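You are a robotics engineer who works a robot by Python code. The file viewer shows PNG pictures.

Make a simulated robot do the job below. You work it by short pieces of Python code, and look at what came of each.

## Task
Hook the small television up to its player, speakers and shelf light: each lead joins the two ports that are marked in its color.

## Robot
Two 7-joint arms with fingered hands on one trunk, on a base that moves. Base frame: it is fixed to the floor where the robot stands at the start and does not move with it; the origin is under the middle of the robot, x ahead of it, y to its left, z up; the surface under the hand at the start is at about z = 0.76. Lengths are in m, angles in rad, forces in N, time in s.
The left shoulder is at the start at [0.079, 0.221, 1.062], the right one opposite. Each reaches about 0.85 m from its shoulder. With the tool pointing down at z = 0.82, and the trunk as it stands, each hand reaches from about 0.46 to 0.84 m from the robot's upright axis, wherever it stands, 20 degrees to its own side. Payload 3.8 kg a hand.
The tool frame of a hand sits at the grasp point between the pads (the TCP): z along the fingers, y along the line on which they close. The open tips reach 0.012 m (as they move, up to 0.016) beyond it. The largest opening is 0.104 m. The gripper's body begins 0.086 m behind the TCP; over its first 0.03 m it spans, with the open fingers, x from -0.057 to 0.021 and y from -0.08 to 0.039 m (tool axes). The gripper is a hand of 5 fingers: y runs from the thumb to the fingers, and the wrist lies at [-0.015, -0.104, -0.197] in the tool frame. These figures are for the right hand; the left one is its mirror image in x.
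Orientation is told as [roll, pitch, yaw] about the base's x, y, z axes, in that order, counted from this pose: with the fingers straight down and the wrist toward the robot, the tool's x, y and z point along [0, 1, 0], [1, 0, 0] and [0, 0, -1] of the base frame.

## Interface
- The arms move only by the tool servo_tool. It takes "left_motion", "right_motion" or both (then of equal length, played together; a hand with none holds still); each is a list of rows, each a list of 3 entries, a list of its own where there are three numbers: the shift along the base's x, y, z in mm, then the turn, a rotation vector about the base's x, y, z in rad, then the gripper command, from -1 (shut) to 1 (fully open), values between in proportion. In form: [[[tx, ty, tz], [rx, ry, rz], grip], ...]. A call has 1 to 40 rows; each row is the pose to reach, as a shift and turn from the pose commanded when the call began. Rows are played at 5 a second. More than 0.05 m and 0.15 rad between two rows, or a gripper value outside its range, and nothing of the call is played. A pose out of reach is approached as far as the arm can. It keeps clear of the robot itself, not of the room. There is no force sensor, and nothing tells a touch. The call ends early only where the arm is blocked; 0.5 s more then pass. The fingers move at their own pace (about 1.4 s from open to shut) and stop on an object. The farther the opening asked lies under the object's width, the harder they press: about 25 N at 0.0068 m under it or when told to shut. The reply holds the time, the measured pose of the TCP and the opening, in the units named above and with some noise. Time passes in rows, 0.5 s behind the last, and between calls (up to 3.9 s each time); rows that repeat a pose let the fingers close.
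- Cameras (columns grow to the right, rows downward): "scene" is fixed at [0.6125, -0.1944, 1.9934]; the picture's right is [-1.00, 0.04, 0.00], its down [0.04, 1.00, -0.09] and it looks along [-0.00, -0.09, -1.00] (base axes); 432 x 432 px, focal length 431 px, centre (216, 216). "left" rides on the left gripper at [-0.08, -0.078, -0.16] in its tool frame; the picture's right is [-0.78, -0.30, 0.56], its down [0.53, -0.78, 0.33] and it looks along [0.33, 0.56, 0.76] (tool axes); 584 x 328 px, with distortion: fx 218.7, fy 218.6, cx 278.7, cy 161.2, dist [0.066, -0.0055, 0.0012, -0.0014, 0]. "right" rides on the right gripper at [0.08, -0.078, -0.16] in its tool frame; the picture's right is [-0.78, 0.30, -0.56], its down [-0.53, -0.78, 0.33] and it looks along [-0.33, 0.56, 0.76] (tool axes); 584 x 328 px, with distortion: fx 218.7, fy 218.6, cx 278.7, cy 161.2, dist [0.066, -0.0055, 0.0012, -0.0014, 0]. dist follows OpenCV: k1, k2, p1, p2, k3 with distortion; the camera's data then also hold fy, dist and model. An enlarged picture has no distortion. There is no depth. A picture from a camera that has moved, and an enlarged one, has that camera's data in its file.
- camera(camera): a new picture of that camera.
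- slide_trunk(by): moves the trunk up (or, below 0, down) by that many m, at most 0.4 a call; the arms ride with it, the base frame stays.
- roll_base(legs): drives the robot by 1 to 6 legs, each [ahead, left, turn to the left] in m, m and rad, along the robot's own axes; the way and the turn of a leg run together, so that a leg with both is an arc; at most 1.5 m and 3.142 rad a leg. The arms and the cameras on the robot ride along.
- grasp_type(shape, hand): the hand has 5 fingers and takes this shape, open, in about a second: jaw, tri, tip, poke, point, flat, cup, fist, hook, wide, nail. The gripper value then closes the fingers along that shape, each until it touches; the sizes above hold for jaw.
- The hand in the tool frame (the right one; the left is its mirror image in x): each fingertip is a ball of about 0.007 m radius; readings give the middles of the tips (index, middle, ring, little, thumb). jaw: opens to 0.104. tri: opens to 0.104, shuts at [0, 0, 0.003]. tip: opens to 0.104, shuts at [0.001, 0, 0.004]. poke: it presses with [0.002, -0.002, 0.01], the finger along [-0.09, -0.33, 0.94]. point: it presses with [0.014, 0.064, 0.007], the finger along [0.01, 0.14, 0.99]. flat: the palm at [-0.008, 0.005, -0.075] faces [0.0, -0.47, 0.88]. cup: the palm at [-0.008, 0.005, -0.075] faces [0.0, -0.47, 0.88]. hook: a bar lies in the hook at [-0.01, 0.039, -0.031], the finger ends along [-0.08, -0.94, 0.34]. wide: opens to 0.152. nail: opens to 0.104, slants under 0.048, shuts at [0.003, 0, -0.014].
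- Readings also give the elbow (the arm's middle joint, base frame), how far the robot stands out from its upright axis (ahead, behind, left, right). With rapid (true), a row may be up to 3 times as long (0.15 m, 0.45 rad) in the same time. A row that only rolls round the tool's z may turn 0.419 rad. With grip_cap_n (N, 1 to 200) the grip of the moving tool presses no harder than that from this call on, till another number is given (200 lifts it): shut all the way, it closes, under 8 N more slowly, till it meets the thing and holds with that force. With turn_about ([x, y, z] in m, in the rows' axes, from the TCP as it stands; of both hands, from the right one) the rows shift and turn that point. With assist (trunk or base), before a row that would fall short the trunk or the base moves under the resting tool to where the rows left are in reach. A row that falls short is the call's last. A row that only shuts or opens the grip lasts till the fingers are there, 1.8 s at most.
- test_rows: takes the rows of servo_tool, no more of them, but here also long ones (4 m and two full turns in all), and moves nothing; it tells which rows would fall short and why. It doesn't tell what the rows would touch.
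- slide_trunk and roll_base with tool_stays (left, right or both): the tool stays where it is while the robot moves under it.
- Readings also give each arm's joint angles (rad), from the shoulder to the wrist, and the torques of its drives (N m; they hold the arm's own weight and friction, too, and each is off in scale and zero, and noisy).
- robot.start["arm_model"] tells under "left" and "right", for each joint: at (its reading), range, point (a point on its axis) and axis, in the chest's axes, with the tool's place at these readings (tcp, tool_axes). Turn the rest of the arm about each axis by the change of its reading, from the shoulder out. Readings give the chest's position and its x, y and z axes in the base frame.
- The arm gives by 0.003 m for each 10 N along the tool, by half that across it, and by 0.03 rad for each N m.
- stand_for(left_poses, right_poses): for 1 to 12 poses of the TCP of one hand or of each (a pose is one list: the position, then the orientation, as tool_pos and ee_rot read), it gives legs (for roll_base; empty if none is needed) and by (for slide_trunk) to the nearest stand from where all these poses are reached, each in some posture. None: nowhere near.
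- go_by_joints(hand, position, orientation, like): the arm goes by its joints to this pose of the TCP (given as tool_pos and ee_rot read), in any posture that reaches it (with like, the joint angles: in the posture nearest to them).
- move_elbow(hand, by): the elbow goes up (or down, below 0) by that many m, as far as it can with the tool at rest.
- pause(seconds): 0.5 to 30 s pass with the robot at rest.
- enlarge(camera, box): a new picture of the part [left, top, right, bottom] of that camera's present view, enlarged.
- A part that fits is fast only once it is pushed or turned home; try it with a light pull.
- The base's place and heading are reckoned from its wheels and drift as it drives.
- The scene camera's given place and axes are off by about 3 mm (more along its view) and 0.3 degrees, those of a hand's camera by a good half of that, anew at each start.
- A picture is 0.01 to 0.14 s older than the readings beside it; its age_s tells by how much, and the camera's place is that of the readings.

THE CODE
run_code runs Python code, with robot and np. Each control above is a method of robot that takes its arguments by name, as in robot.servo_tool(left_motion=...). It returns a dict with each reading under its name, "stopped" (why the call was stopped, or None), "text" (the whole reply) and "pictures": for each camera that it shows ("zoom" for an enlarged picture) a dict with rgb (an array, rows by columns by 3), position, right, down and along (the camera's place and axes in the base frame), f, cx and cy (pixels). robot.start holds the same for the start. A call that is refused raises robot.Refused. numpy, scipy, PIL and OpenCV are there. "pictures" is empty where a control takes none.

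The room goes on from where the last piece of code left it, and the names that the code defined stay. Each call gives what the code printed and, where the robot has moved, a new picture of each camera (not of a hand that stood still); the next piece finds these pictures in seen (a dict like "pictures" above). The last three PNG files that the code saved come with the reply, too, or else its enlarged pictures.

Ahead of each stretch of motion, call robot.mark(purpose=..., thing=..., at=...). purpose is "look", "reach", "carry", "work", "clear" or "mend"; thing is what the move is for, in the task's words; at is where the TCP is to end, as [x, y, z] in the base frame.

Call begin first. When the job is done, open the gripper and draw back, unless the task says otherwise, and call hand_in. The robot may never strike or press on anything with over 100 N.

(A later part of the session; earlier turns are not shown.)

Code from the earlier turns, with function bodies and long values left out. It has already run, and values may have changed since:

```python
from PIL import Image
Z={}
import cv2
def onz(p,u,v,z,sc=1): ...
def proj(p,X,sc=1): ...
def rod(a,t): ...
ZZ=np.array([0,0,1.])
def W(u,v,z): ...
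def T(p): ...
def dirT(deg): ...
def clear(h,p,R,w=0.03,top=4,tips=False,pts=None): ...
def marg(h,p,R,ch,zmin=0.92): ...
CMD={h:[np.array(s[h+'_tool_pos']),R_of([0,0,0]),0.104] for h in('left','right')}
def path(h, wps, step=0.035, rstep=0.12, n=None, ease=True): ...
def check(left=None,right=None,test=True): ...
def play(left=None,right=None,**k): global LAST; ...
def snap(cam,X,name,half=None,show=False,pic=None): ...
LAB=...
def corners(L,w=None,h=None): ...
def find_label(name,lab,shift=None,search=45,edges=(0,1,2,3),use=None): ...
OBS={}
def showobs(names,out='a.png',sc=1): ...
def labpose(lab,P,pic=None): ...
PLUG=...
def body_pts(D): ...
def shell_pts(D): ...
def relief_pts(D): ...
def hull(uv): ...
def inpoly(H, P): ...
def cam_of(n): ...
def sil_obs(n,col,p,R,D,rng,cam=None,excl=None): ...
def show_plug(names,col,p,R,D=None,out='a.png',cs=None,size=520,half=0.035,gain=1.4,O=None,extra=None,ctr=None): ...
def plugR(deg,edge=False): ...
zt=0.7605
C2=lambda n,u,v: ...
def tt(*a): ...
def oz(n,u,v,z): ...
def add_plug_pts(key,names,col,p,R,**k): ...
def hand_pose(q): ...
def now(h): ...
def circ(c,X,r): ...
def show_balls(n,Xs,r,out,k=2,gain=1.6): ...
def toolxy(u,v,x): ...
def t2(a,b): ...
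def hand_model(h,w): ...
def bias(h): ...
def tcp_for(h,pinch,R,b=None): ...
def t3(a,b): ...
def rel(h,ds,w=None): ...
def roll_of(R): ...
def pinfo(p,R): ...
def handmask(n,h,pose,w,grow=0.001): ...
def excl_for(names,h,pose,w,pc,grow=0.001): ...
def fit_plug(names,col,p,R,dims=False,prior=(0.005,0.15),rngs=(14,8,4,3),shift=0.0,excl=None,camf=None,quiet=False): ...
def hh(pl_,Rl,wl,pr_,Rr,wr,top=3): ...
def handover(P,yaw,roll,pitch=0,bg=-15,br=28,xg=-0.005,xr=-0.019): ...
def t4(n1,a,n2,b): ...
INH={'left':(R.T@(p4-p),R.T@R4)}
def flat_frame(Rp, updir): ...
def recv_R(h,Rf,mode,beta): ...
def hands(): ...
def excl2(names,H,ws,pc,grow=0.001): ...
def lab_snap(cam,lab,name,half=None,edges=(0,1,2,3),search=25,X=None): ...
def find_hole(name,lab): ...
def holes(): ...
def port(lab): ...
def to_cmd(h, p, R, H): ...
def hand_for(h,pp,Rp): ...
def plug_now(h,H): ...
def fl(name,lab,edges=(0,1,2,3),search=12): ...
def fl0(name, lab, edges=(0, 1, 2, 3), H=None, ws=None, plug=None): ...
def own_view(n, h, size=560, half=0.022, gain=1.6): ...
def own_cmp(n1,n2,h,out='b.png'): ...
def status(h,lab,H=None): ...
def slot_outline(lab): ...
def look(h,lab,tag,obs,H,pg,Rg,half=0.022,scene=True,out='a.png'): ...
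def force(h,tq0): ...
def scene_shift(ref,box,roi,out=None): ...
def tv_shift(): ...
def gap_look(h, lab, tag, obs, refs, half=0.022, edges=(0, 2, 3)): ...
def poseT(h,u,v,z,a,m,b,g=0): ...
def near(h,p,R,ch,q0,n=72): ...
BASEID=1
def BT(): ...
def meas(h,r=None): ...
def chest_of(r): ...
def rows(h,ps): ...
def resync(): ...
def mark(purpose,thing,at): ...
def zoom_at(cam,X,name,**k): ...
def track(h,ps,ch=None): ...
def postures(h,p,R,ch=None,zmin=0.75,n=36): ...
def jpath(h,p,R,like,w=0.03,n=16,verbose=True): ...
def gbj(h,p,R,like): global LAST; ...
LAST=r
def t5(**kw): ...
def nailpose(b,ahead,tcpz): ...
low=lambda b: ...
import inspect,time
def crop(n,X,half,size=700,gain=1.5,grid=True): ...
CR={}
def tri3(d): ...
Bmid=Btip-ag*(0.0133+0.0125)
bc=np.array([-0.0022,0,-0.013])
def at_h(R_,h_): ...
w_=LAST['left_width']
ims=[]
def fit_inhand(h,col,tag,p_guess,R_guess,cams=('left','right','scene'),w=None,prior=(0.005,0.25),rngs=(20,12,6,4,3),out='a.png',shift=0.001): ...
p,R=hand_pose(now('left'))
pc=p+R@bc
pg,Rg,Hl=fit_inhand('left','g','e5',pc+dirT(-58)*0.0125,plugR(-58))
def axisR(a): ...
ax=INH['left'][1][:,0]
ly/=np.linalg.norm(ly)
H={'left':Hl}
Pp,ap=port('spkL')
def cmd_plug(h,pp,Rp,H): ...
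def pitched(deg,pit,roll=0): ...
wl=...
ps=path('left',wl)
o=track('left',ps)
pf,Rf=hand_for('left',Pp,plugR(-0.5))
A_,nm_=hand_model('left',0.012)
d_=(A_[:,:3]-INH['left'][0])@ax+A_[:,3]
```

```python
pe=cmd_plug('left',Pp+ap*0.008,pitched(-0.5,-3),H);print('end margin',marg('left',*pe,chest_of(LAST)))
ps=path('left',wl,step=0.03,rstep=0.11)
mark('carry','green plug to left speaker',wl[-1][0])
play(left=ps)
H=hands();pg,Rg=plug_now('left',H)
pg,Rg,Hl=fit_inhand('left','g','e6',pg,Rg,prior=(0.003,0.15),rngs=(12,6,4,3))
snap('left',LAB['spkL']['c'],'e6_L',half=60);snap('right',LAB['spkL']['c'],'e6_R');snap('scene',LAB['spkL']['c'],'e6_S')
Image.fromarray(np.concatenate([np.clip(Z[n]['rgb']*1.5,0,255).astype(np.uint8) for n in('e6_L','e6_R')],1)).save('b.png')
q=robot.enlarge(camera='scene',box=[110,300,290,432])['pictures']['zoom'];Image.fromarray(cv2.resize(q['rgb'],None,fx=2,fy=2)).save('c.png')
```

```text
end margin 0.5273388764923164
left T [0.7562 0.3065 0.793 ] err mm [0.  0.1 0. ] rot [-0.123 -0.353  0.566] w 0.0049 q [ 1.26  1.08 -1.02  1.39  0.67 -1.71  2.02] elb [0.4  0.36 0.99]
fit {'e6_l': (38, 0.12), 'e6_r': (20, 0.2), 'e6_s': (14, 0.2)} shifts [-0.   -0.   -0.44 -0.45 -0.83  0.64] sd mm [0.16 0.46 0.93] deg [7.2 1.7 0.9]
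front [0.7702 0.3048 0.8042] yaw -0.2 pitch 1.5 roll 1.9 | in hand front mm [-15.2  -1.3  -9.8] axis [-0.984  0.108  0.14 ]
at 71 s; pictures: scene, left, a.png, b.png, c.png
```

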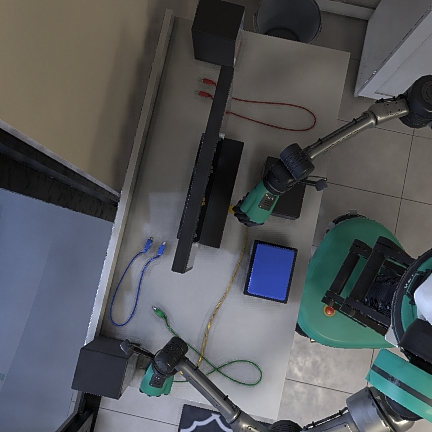

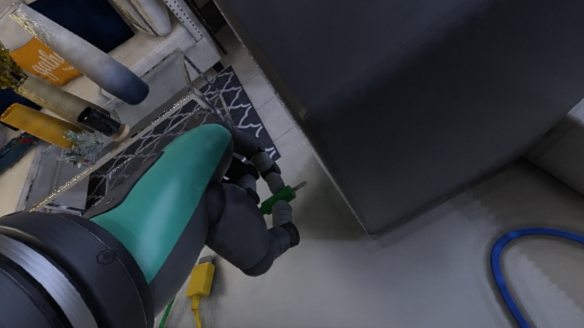

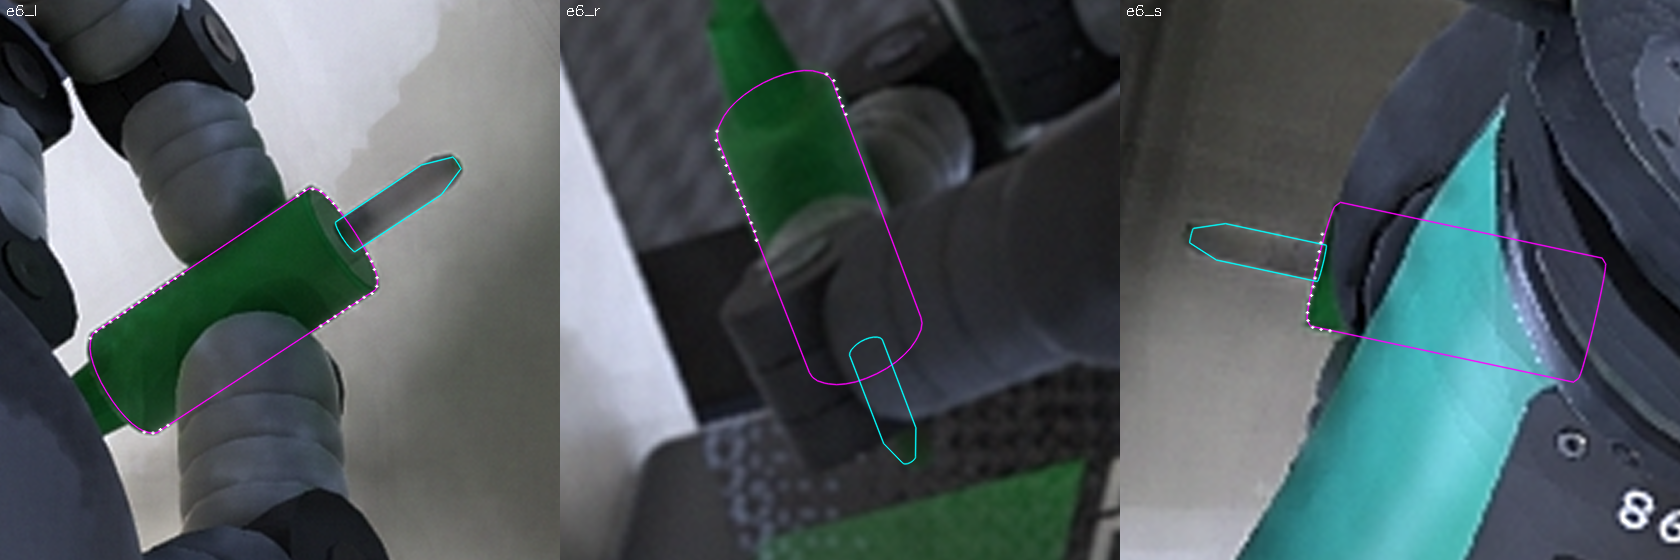

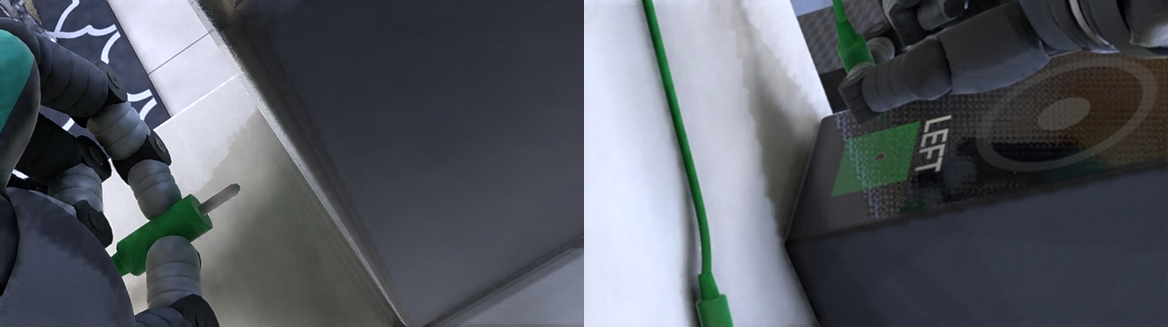

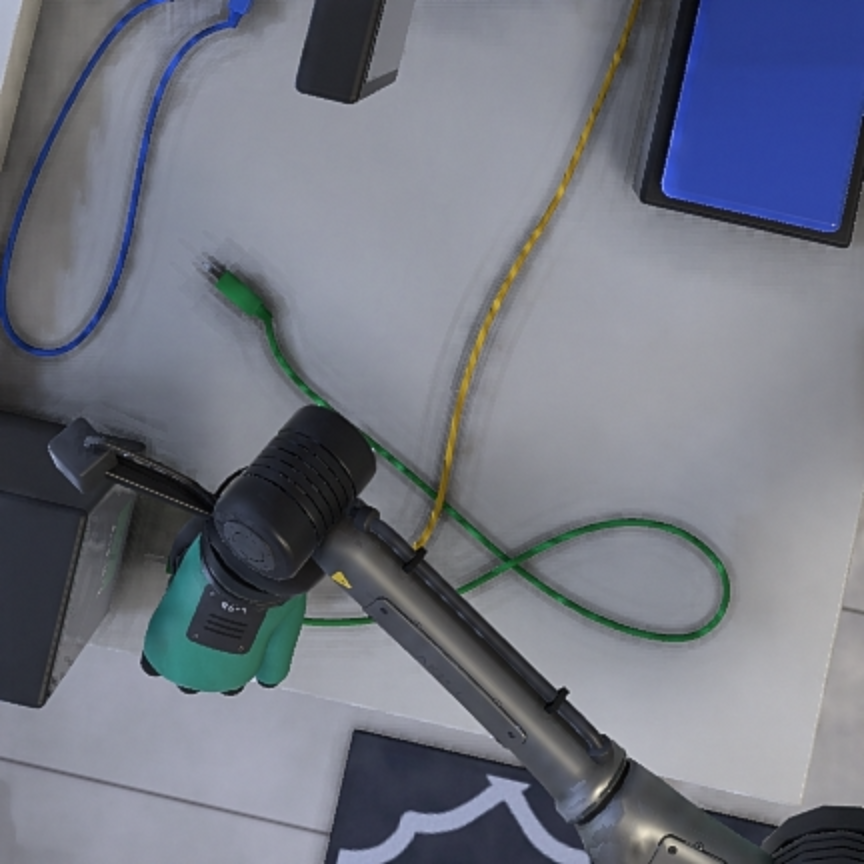

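```python
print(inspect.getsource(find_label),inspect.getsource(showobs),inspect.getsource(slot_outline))
print([k for k in OBS if k[1]=='spkL'])
find_label('e6_R','spkL',search=15,use=cam_of('e6_R'))
ims=[]
for n in('e6_R','e6_S'):
    CR[n]=crop(n,Pp-ap*0.008,0.04,size=800,gain=2.2);im=CR[n][0].copy();f=CR[n][2]
    cv2.polylines(im,[np.round(f(corners(LAB['spkL']))*8).astype(np.int32)],True,(255,0,255),1,cv2.LINE_AA,3)
    cv2.circle(im,tuple(np.round(f(Pp)[0]*8).astype(int)),16,(0,255,255),-1,cv2.LINE_AA,3)
    cv2.circle(im,tuple(np.round(f(pg+Rg[:,0]*0.0133)[0]*8).astype(int)),16,(255,255,0),-1,cv2.LINE_AA,3)
    ims.append(im)
Image.fromarray(np.concatenate(ims,1)).save('a.png')
```

```text
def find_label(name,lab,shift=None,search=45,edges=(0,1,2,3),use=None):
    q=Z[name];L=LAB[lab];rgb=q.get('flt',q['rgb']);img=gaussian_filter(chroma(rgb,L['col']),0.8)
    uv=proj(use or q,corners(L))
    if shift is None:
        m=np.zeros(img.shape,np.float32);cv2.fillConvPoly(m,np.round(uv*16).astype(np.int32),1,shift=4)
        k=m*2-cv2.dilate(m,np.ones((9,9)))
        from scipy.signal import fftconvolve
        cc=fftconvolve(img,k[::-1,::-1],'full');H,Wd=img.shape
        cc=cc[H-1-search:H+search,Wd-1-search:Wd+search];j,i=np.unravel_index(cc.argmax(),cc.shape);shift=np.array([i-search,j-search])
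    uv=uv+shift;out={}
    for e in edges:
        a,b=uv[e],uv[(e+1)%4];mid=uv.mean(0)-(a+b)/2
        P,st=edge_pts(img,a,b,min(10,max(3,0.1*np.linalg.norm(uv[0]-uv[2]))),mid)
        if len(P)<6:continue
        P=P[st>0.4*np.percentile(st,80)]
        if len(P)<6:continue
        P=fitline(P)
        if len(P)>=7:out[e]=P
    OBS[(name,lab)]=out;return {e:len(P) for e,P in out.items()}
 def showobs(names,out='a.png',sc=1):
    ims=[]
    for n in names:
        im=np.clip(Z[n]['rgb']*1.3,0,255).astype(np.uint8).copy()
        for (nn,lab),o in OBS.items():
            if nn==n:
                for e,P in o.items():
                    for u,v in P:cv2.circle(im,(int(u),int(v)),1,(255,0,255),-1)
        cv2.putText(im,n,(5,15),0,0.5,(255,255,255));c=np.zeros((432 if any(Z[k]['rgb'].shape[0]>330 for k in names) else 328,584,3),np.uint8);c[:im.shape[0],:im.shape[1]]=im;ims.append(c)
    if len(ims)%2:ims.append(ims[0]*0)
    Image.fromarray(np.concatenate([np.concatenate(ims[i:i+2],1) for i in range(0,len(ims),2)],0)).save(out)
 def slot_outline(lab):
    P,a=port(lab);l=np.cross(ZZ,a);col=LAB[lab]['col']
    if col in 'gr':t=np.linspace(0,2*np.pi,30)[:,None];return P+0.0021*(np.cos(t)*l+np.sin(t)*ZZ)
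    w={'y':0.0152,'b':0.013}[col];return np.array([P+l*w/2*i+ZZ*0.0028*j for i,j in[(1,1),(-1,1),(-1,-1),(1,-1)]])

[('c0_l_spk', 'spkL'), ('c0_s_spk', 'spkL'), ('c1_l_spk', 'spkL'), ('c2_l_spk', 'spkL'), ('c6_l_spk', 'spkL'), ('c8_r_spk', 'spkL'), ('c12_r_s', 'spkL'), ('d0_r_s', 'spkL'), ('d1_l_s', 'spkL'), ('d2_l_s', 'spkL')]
at 71 s; pictures: a.png
```

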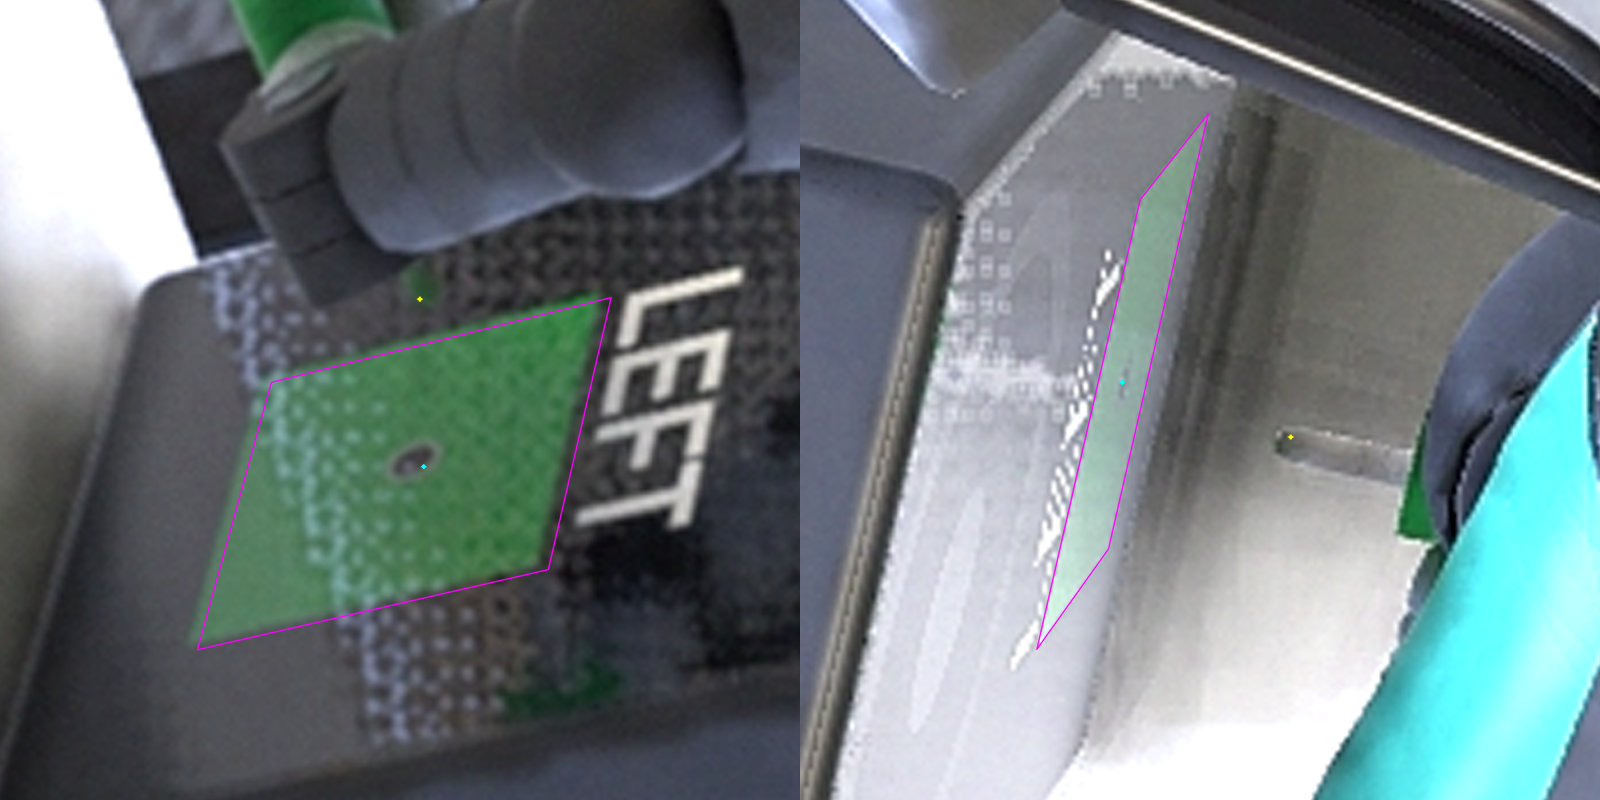

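```python
ho,e1=tri3({'e6_R':(413,462),'e6_S':(324,382)});ti,e2=tri3({'e6_R':(428,304),'e6_S':(476,441)})
print('hole',T(ho),e1,'tip',T(ti),e2,'tip-hole',np.round(1000*T(ti-ho),2))
# model check with the tied cameras
cs=dict(fit_plug.cs);print(T(pg+Rg[:,0]*0.0133-Pp)*1000)
im=np.concatenate([crop('e6_R',ti,0.012,size=600,gain=3)[0],crop('e6_S',ti,0.012,size=600,gain=2.5)[0]],1)
for x in(300,900):cv2.drawMarker(im,(x,300),(255,0,255),cv2.MARKER_CROSS,14,1)
Image.fromarray(im).save('a.png')
```

```text
hole [0.8015 0.3049 0.7983] [0.2, 0.2] tip [0.7847 0.3054 0.805 ] [0.0, 0.0] tip-hole [-16.82   0.44   6.67]
[-18.3039   0.203    5.2327]
at 71 s; pictures: a.png
```

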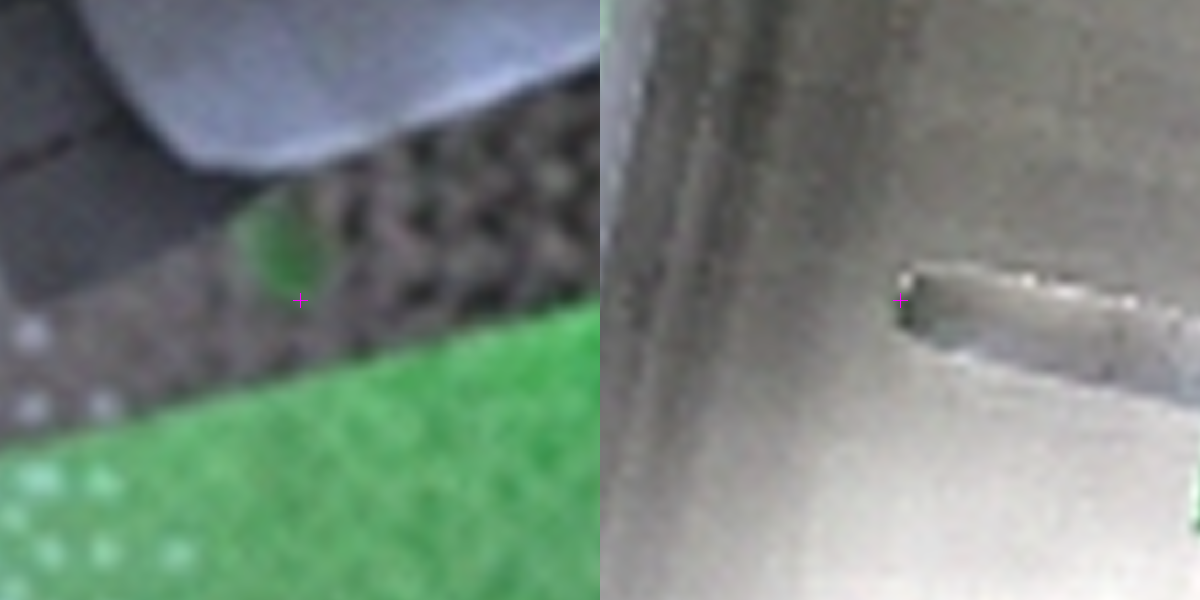

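```python
def move_about(h,c,d,Rd=np.eye(3)):
    # c: point given in the command frame; shift d; turn Rd about c
    p,R,w=CMD[h];return (c+d+Rd@(p-c),Rd@R,w)
def tip_cmd(h,col): p,R,w=CMD[h];return p+R@(INH[h][0]+INH[h][1][:,0]*PLUG[col]['sl'])
lv=np.cross(ZZ,ap)
wp=move_about('left',tip_cmd('left','g'),(ho-ap*0.0025)-ti,rod(lv,np.radians(3)))
ps=path('left',[wp],step=0.007)
play(left=ps)
tq0=np.array(LAST['left_joint torques'])
snap('right',Pp,'e7_R');snap('scene',Pp,'e7_S')
def pair(names,X,half=0.014,size=700,gain=(3,2.4),marks=()):
    ims=[]
    for n,g in zip(names,gain):
        CR[n]=crop(n,X,half,size=size,gain=g);im=CR[n][0].copy()
        for M in marks:cv2.drawMarker(im,tuple(np.round(CR[n][2](M)[0]).astype(int)),(255,0,255),cv2.MARKER_CROSS,12,1)
        ims.append(im)
    return np.concatenate(ims,1)
Image.fromarray(pair(['e7_R','e7_S'],ho-ap*0.005,marks=[ho,ho-ap*0.0025,ho-ap*0.01])).save('a.png')
```

```text
left T [0.7692 0.3064 0.7865] err mm [-0.7  0.4 -1.2] rot [-0.089 -0.361  0.565] w 0.0049 q [ 1.31  0.99 -1.03  1.24  0.65 -1.71  1.94] elb [0.42 0.34 0.99]
at 72 s; pictures: scene, left, a.png
```

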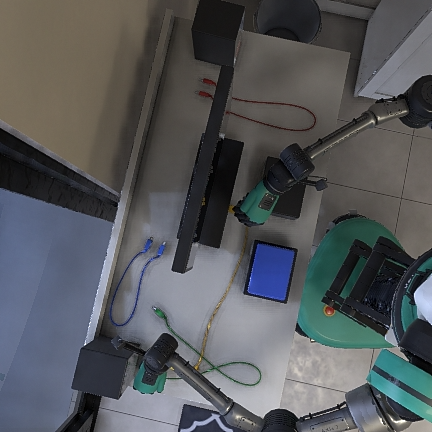

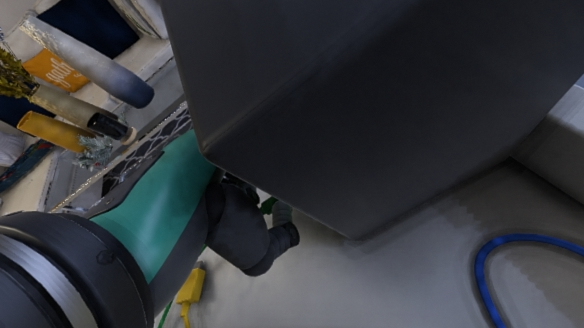

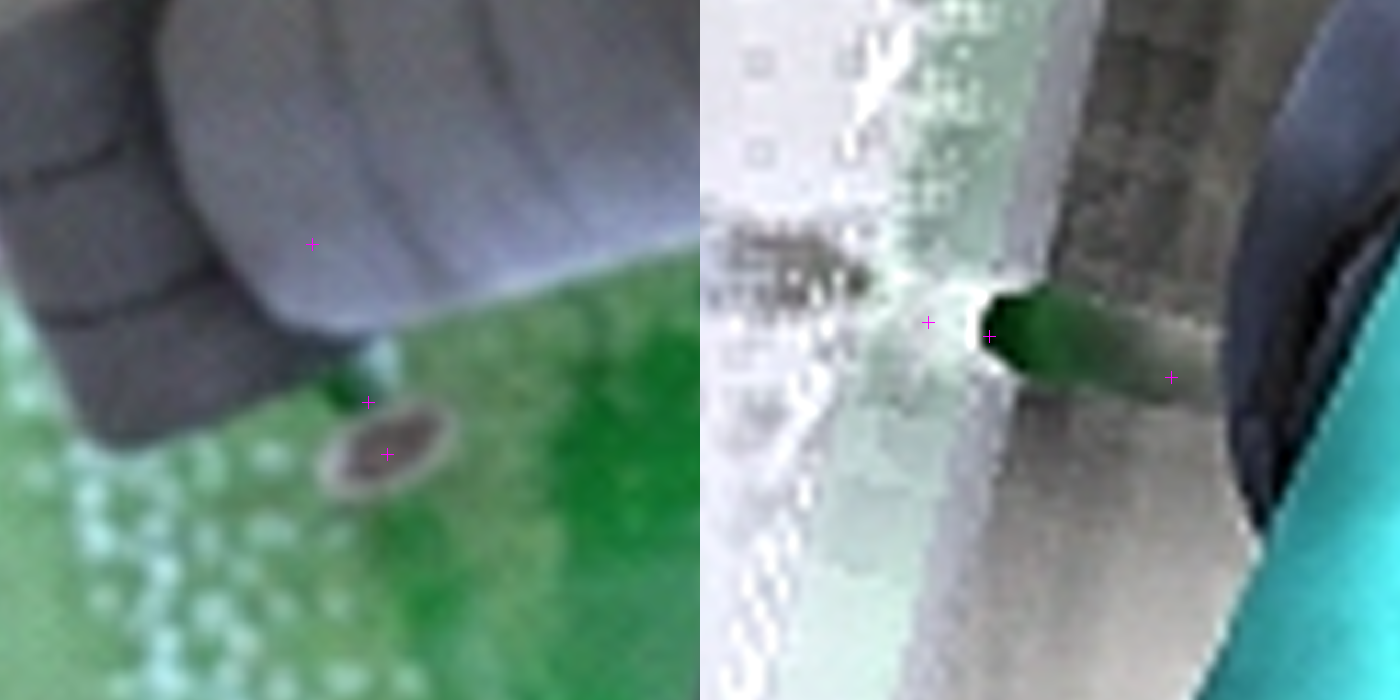

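```python
def img_shift(n0,n1,X,half_px=30):
    c=cam_of(n0);u,v=np.round(proj(c,X)[0]).astype(int)
    g=lambda n:cv2.GaussianBlur(cv2.cvtColor(Z[n]['rgb'],cv2.COLOR_RGB2GRAY).astype(np.float32),(0,0),1.0)
    A=g(n0)[max(0,v-half_px):v+half_px,max(0,u-half_px):u+half_px];B=g(n1)
    r=cv2.matchTemplate(B,A,cv2.TM_CCOEFF_NORMED);j,i=np.unravel_index(r.argmax(),r.shape)
    sub=lambda a,b,c_:0.5*(a-c_)/(a-2*b+c_)
    di=sub(*r[j,i-1:i+2]) if 0<i<r.shape[1]-1 else 0;dj=sub(*r[j-1:j+2,i]) if 0<j<r.shape[0]-1 else 0
    d=np.array([i+di-max(0,u-half_px),j+dj-max(0,v-half_px)]);k=((X-c['position'])@c['along'])/c['f']
    return np.round(1000*T((d[0]*c['right']+d[1]*c['down'])*k),2),round(float(r.max()),3)
def rebox(ref,name):
    q=Z[ref];r=robot.enlarge(camera=q['cam'],box=q['box'])['pictures']['zoom'];r=dict(r);r.update(cam=q['cam'],base=BASEID,box=q['box'],tools={h:meas(h) for h in('left','right')},last={k:v for k,v in LAST.items() if k!='pictures'});Z[name]=r
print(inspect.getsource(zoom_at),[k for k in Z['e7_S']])
spc=W(0.803,0.256,0.927);snap('scene',spc,'sp0')
mark('work','green plug into left speaker',CMD['left'][0]+ap*0.016)
p_in0=CMD['left'][0].copy()
play(left=rel('left',[ap*3,ap*6.5,ap*10]))
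print(force('left',tq0));snap('right',Pp,'e8_R');snap('scene',Pp,'e8_S');snap('scene',spc,'sp1')
print('speaker',img_shift('sp0','sp1',W(0.803,0.256,0.927),22))
Image.fromarray(pair(['e8_R','e8_S'],ho-ap*0.005,half=0.03,marks=[ho,ho-ap*0.005,ho-ap*0.01])).save('a.png')
```

```text
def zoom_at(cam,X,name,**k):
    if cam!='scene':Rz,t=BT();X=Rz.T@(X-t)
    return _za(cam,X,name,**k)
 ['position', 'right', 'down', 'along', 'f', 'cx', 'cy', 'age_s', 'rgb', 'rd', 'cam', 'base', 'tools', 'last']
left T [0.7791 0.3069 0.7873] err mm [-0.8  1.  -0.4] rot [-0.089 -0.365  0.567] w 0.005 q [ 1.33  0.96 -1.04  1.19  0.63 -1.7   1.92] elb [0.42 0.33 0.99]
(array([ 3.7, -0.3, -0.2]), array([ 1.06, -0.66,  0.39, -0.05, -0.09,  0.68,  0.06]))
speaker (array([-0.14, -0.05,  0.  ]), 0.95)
at 73 s; pictures: scene, left, a.png
```

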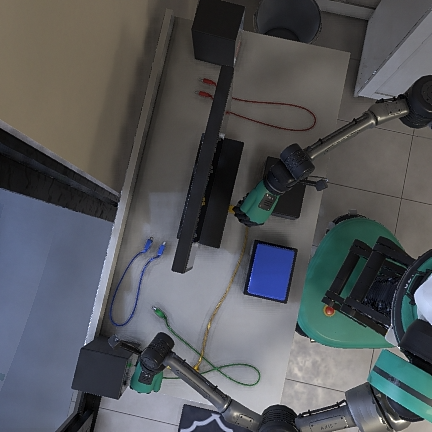

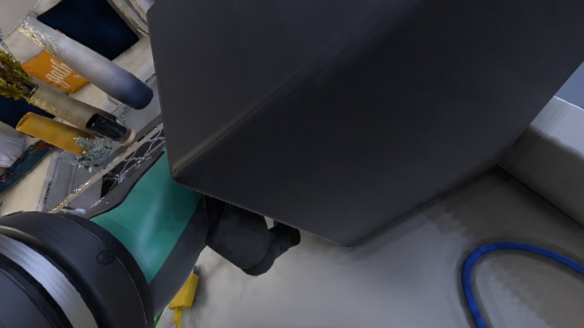

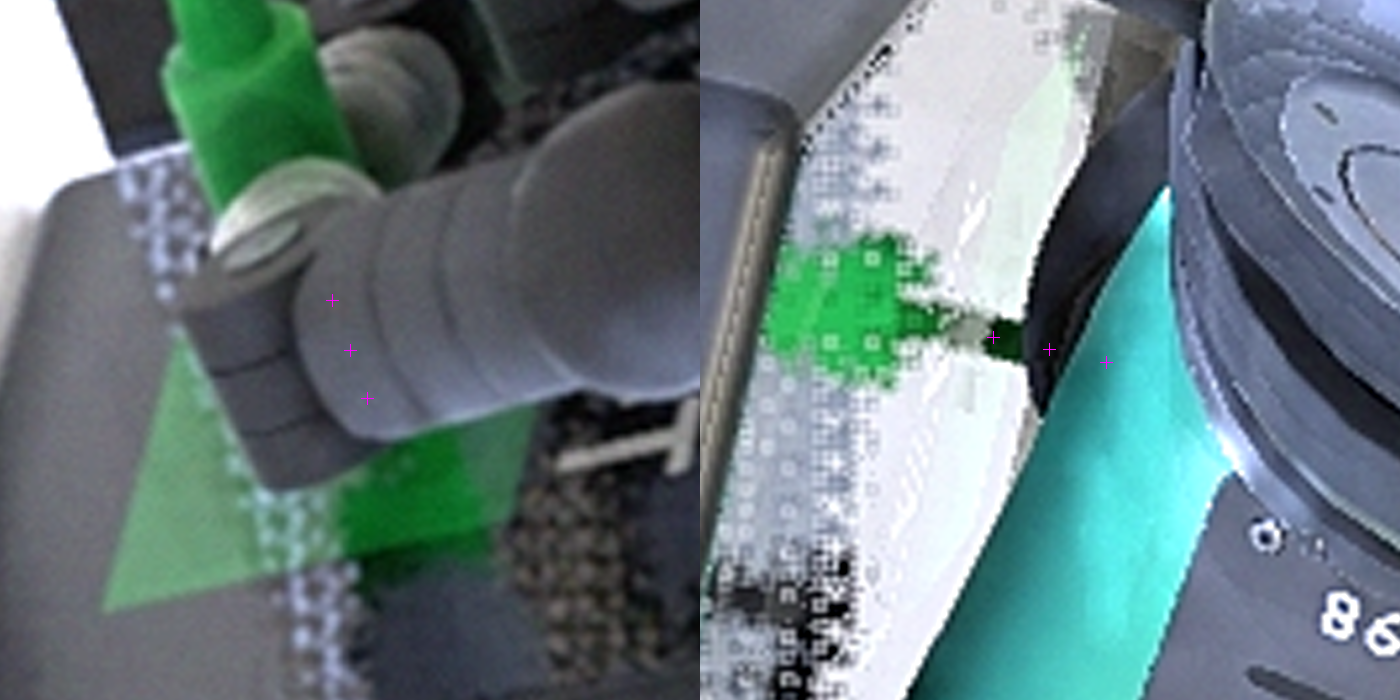

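```python
def axial(n0,n1,X,a,half_px=16):
    d,cc=img_shift(n0,n1,X,half_px);c=cam_of(n0);v=(X-c['position']);v/=np.linalg.norm(v)
    dw=W(*d)/1000;J=np.array([proj(c,X+a*0.001)[0]-proj(c,X)[0],proj(c,X+ZZ*0.001)[0]-proj(c,X)[0]]).T
    return np.round(np.linalg.solve(J,proj(c,X+dw)[0]-proj(c,X)[0]),2),cc
rear7=ho-ap*(0.0155+0.0276)
print('rear travel so far',axial('e7_R','e8_R',rear7,ap))
play(left=rel('left',[ap*4-lv*0.2,ap*7-lv*0.4,ap*9.5-lv*0.6]))
print(force('left',tq0));snap('right',Pp,'e9_R');snap('scene',Pp,'e9_S');snap('scene',spc,'sp1')
print('speaker',img_shift('sp0','sp1',spc,22),'rear travel',axial('e7_R','e9_R',rear7,ap),'LEFT text',img_shift('e7_R','e9_R',LAB['spkL']['c']+ZZ*0.022-lv*0.03,16))
Image.fromarray(np.concatenate([np.clip(Z[n]['rgb']*2.0,0,255).astype(np.uint8) for n in('e7_R','e8_R','e9_R')],1)).save('a.png')
```

```text
rear travel so far (array([9.44, 0.04]), 0.776)
left T [0.786  0.3064 0.7886] err mm [-3.4  1.2  0.9] rot [-0.09  -0.366  0.567] w 0.0049 q [ 1.35  0.93 -1.04  1.13  0.62 -1.68  1.9 ] elb [0.43 0.32 0.99]
(array([ 9.7, -1. , -0.6]), array([ 2.88, -1.96,  0.45, -0.02, -0.44,  1.74,  0.17]))
speaker (array([-82.45,  37.36,  -5.06]), 0.875) rear travel (array([14.95,  0.79]), 0.692) LEFT text (array([-75.91,  25.54, -77.25]), 0.851)
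at 74 s; pictures: scene, left, a.png
```

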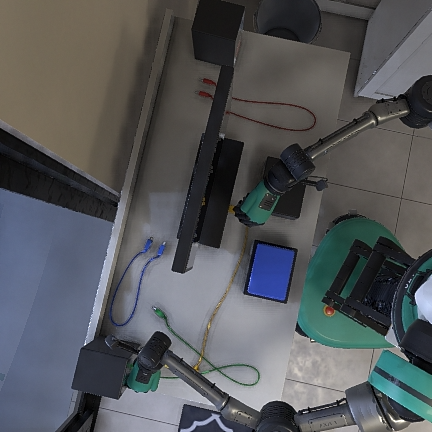

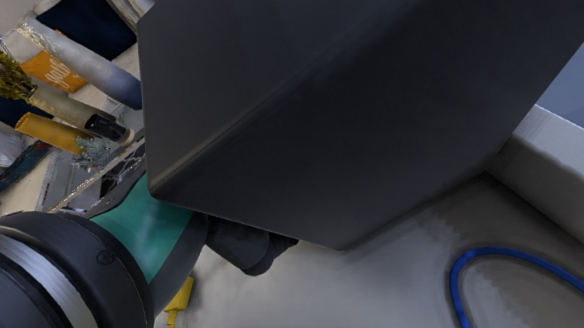

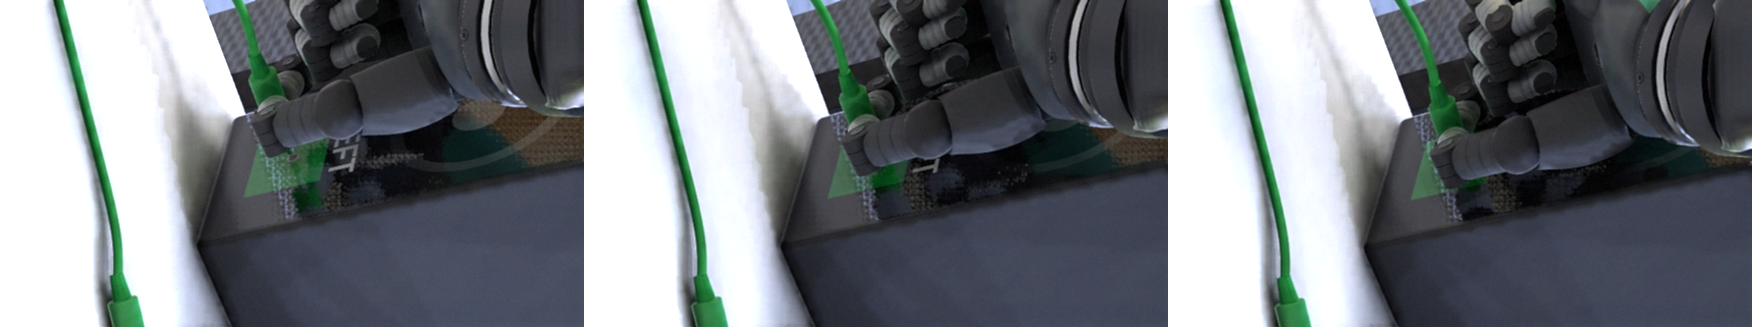

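```python
cor=onz(cam_of('e7_R'),199,244,zt);print(T(cor))
lc=corners(LAB['spkL']);print(T(lc[0]),proj(cam_of('e7_R'),lc))
for n in('e8_R','e9_R'):print(n,'foot',img_shift('e7_R',n,cor,20),'label corner',img_shift('e7_R',n,onz(cam_of('e7_R'),246,195,0.780),11))
def rear_fit(n,lab,guess_gap,ref=None,show=True,col=None,ex=None,P=None):
    P0,a=port(lab);P=P0 if P is None else P;col=col or LAB[lab]['col']
    p,R,D=fit_plug([n],col,P-a*guess_gap,plugR(LAB[lab]['yaw']),prior=((0.003,0.0001,0.002),(0.01,0.1,0.02)),rngs=(5,3,2.5),excl=ex)
    print(n,'front-port',np.round(1000*plugR(LAB[lab]['yaw']).T@(p-P),2),pinfo(p,R));return p,R
out=[]
for n,g in(('e7_R',0.0155),('e8_R',0.006),('e9_R',0.0005)):
    c=cam_of(n);lim=proj(c,ho-ap*(g+0.018))[0][1]
    p,R=rear_fit(n,'spkL',g,P=ho,ex={n:(lambda x,lim=lim:x[1]>lim)})
    show_plug([n],'g',p,R,O=fit_plug.O,half=0.028,size=560,gain=2,ctr=p-R[:,0]*0.018);out.append(np.array(Image.open('a.png')))
Image.fromarray(np.concatenate(out,1)).save('a.png')
```

```text
[0.8032 0.2577 0.7605]
[0.8021 0.3267 0.8155] [[336.0778 121.435 ]
 [322.3556 180.8716]
 [245.7066 198.3762]
 [261.8439 139.9829]]
e8_R foot (array([ 0.51, -0.66,  0.01]), 0.999) label corner (array([ 0.25, -0.39, -0.07]), 0.995)
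e9_R foot (array([ 2.24, -2.71,  0.23]), 0.996) label corner (array([ 0.53, -1.01, -0.34]), 0.987)
fit {'e7_R': (25, 0.18)} shifts [0. 0.] sd mm [0.54 0.1  0.55] deg [0.6 1.5 1.1]
e7_R front-port [-16.85   0.     0.42] front [0.7846 0.3051 0.7987] yaw -0.4 pitch 2.5 roll 0.0
fit {'e8_R': (26, 0.28)} shifts [0. 0.] sd mm [0.62 0.1  0.55] deg [0.6 1.6 1.1]
e8_R front-port [-8.03  0.    0.44] front [0.7935 0.305  0.7987] yaw -0.4 pitch 2.7 roll 0.0
fit {'e9_R': (27, 0.19)} shifts [0. 0.] sd mm [0.68 0.1  0.54] deg [0.6 1.5 1.1]
e9_R front-port [-2.51  0.    0.41] front [0.799  0.305  0.7987] yaw -0.5 pitch -0.1 roll 0.0
at 74 s; pictures: a.png
```

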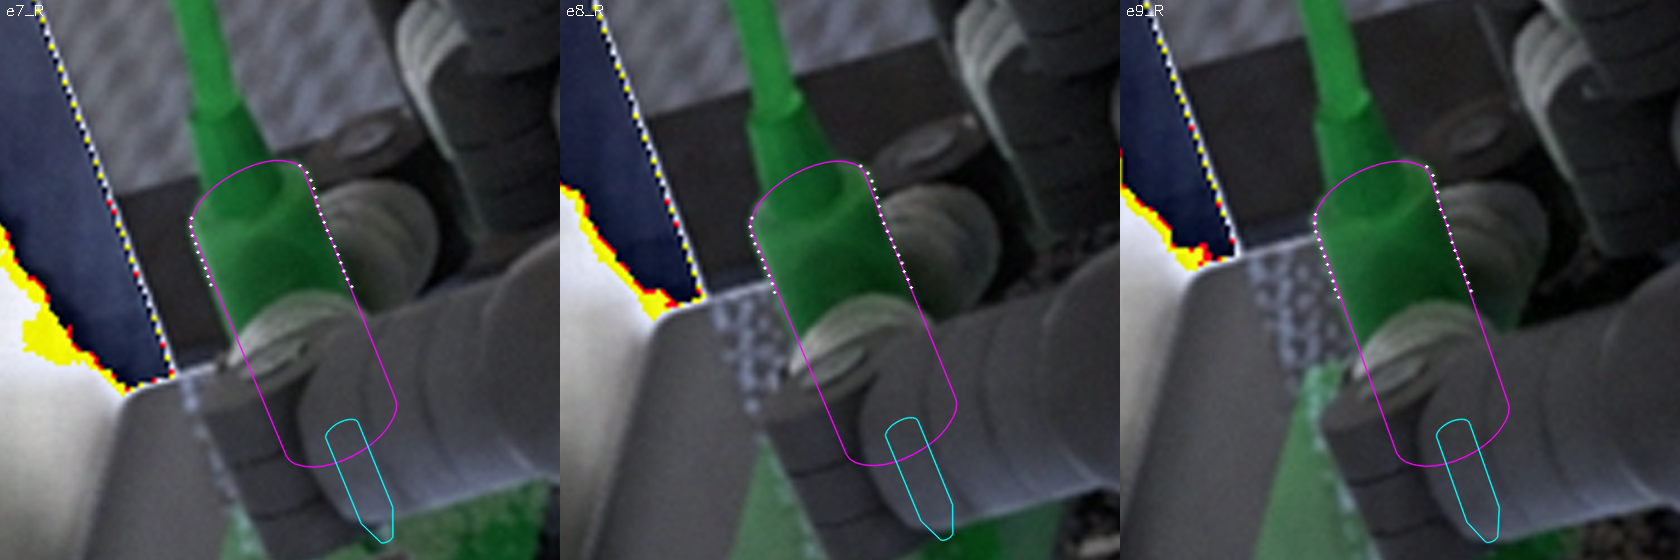

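```python
def spk_state(n):
    c=cam_of('e7_R')
    print(n,'label corner',img_shift('e7_R',n,onz(c,246,195,0.780),11),'green A (still)',img_shift('e7_R',n,onz(c,122,297,zt+.006),18),'rear travel',axial('e7_R',n,rear7,ap))
spk_state('e9_R')
play(left=rel('left',[ap*2-lv*0.2,ap*3.5-lv*0.4]))
print(force('left',tq0));snap('right',Pp,'e10_R');snap('scene',spc,'sp2');spk_state('e10_R')
n='e10_R';lim=proj(cam_of(n),ho-ap*0.018)[0][1];p,R=rear_fit(n,'spkL',0.001,P=ho,ex={n:(lambda x:x[1]>lim)})
print('speaker far corner',img_shift('sp0','sp2',onz(cam_of('sp0'),*proj(cam_of('sp0'),W(0.803,0.30,0.928))[0],0.928),14))
Image.fromarray(np.concatenate([np.clip(Z[n]['rgb']*1.8,0,255).astype(np.uint8) for n in('sp0','sp1','sp2')],1)).save('a.png')
Image.fromarray(pair(['e9_R','e10_R'],ho-ap*0.015,half=0.04,gain=(2,2))).save('b.png')
```

```text
e9_R label corner (array([ 0.53, -1.01, -0.34]), 0.987) green A (still) (array([ 0.46, -0.93, -0.35]), 0.997) rear travel (array([14.95,  0.79]), 0.692)
left T [0.7886 0.3059 0.7881] err mm [-4.3  1.   0.4] rot [-0.09  -0.367  0.572] w 0.0047 q [ 1.35  0.92 -1.04  1.11  0.61 -1.68  1.89] elb [0.43 0.32 0.99]
(array([ 9.8, -0.5,  1.3]), array([ 3.66, -1.05,  0.83,  0.67, -0.77,  2.04,  0.19]))
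e10_R label corner (array([ 1.04, -1.65, -0.31]), 0.988) green A (still) (array([ 0.47, -1.  , -0.41]), 0.997) rear travel (array([  6.73, -47.45]), 0.671)
fit {'e10_R': (23, 0.12)} shifts [0. 0.] sd mm [0.58 0.1  0.65] deg [0.6 1.7 1.1]
e10_R front-port [ 0.22 -0.    0.53] front [0.8017 0.3049 0.7988] yaw -0.4 pitch -1.1 roll 0.0
speaker far corner (array([ 1.54, 29.42, -2.49]), 0.941)
at 75 s; pictures: scene, left, a.png, b.png
```

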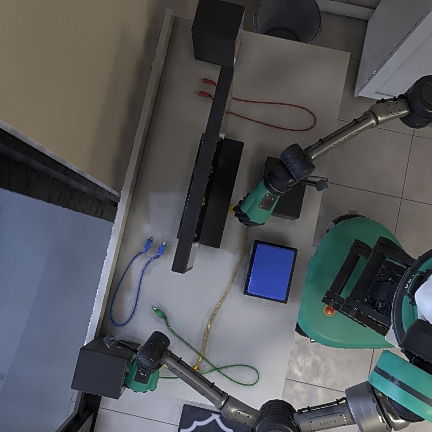

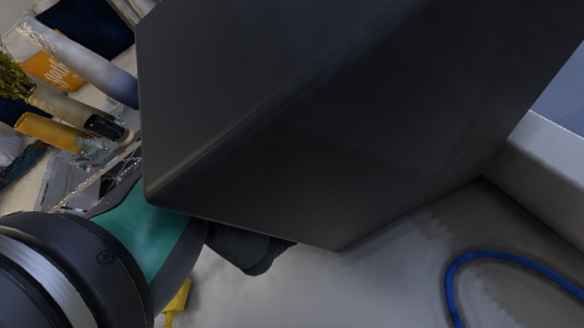

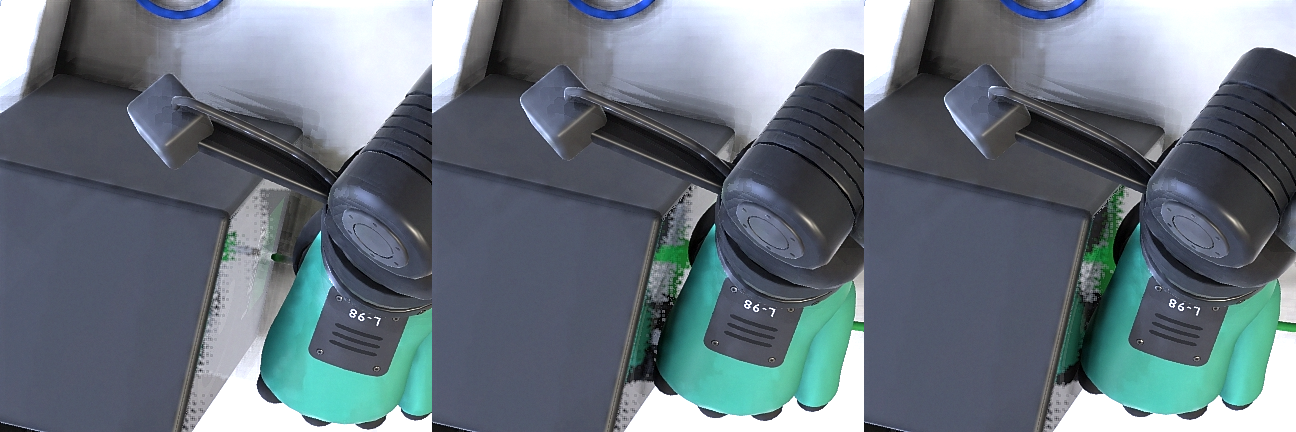

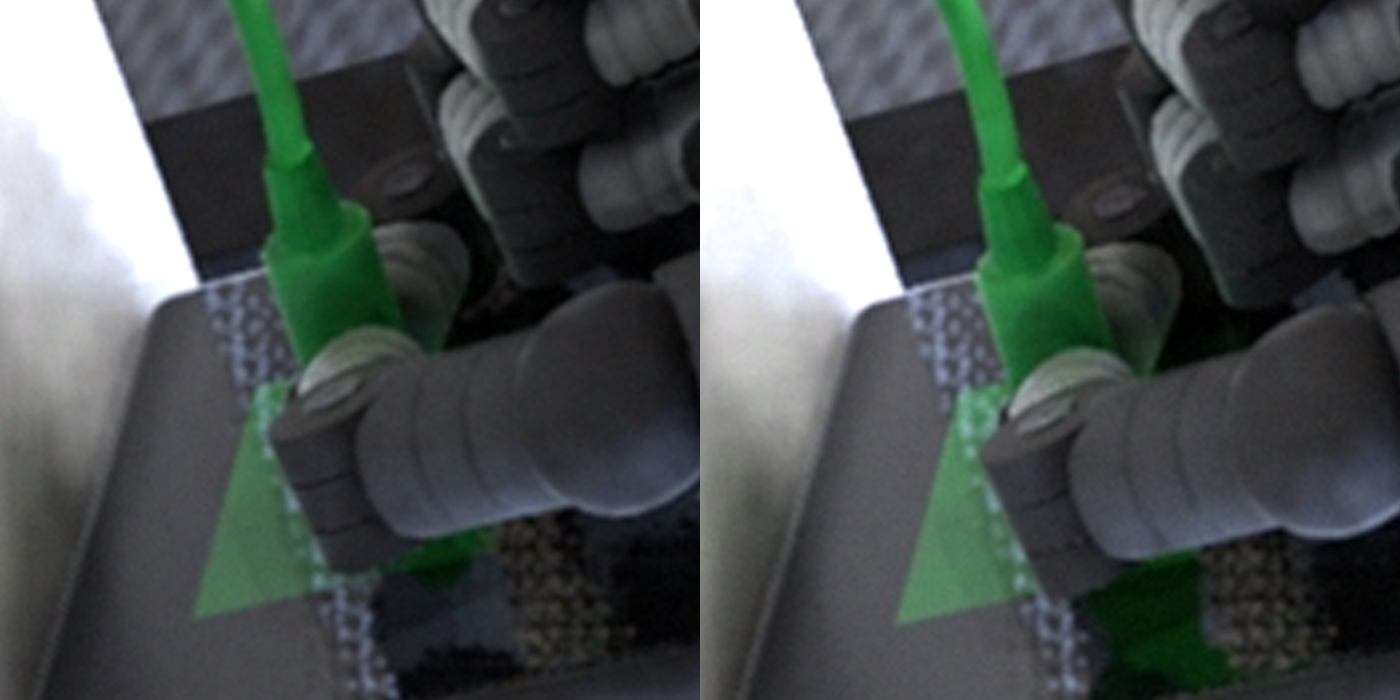

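```python
mark('work','light pull on green plug',CMD['left'][0]-ap*0.0105)
play(left=rel('left',[-ap*5+lv*0.6,-ap*10.5+lv*1.0]))
print(force('left',tq0));snap('right',Pp,'e11_R');spk_state('e11_R')
n='e11_R';p,R=rear_fit(n,'spkL',0.001,P=ho,ex={n:(lambda x:x[1]>lim)})
Image.fromarray(pair(['e10_R','e11_R'],ho-ap*0.015,half=0.04,gain=(2,2))).save('b.png')
```

```text
left T [0.7851 0.3053 0.7879] err mm [ 2.8 -0.6  0.2] rot [-0.091 -0.365  0.565] w 0.0047 q [ 1.34  0.94 -1.03  1.16  0.62 -1.69  1.9 ] elb [0.43 0.33 0.98]
(array([-7.8, -0.3,  0.7]), array([-1.42,  0.28, -0.93, -0.54,  0.66, -1.75, -0.26]))
e11_R label corner (array([ 1.5 , -1.36,  0.63]), 0.988) green A (still) (array([ 0.86, -0.97,  0.17]), 0.997) rear travel (array([17.58, 14.69]), 0.667)
fit {'e11_R': (22, 0.19)} shifts [0. 0.] sd mm [0.56 0.1  0.69] deg [0.6 1.8 1.1]
e11_R front-port [ 2.65 -0.    1.78] front [0.8041 0.3049 0.8001] yaw -0.3 pitch 1.0 roll 0.0
at 75 s; pictures: scene, left, b.png
```

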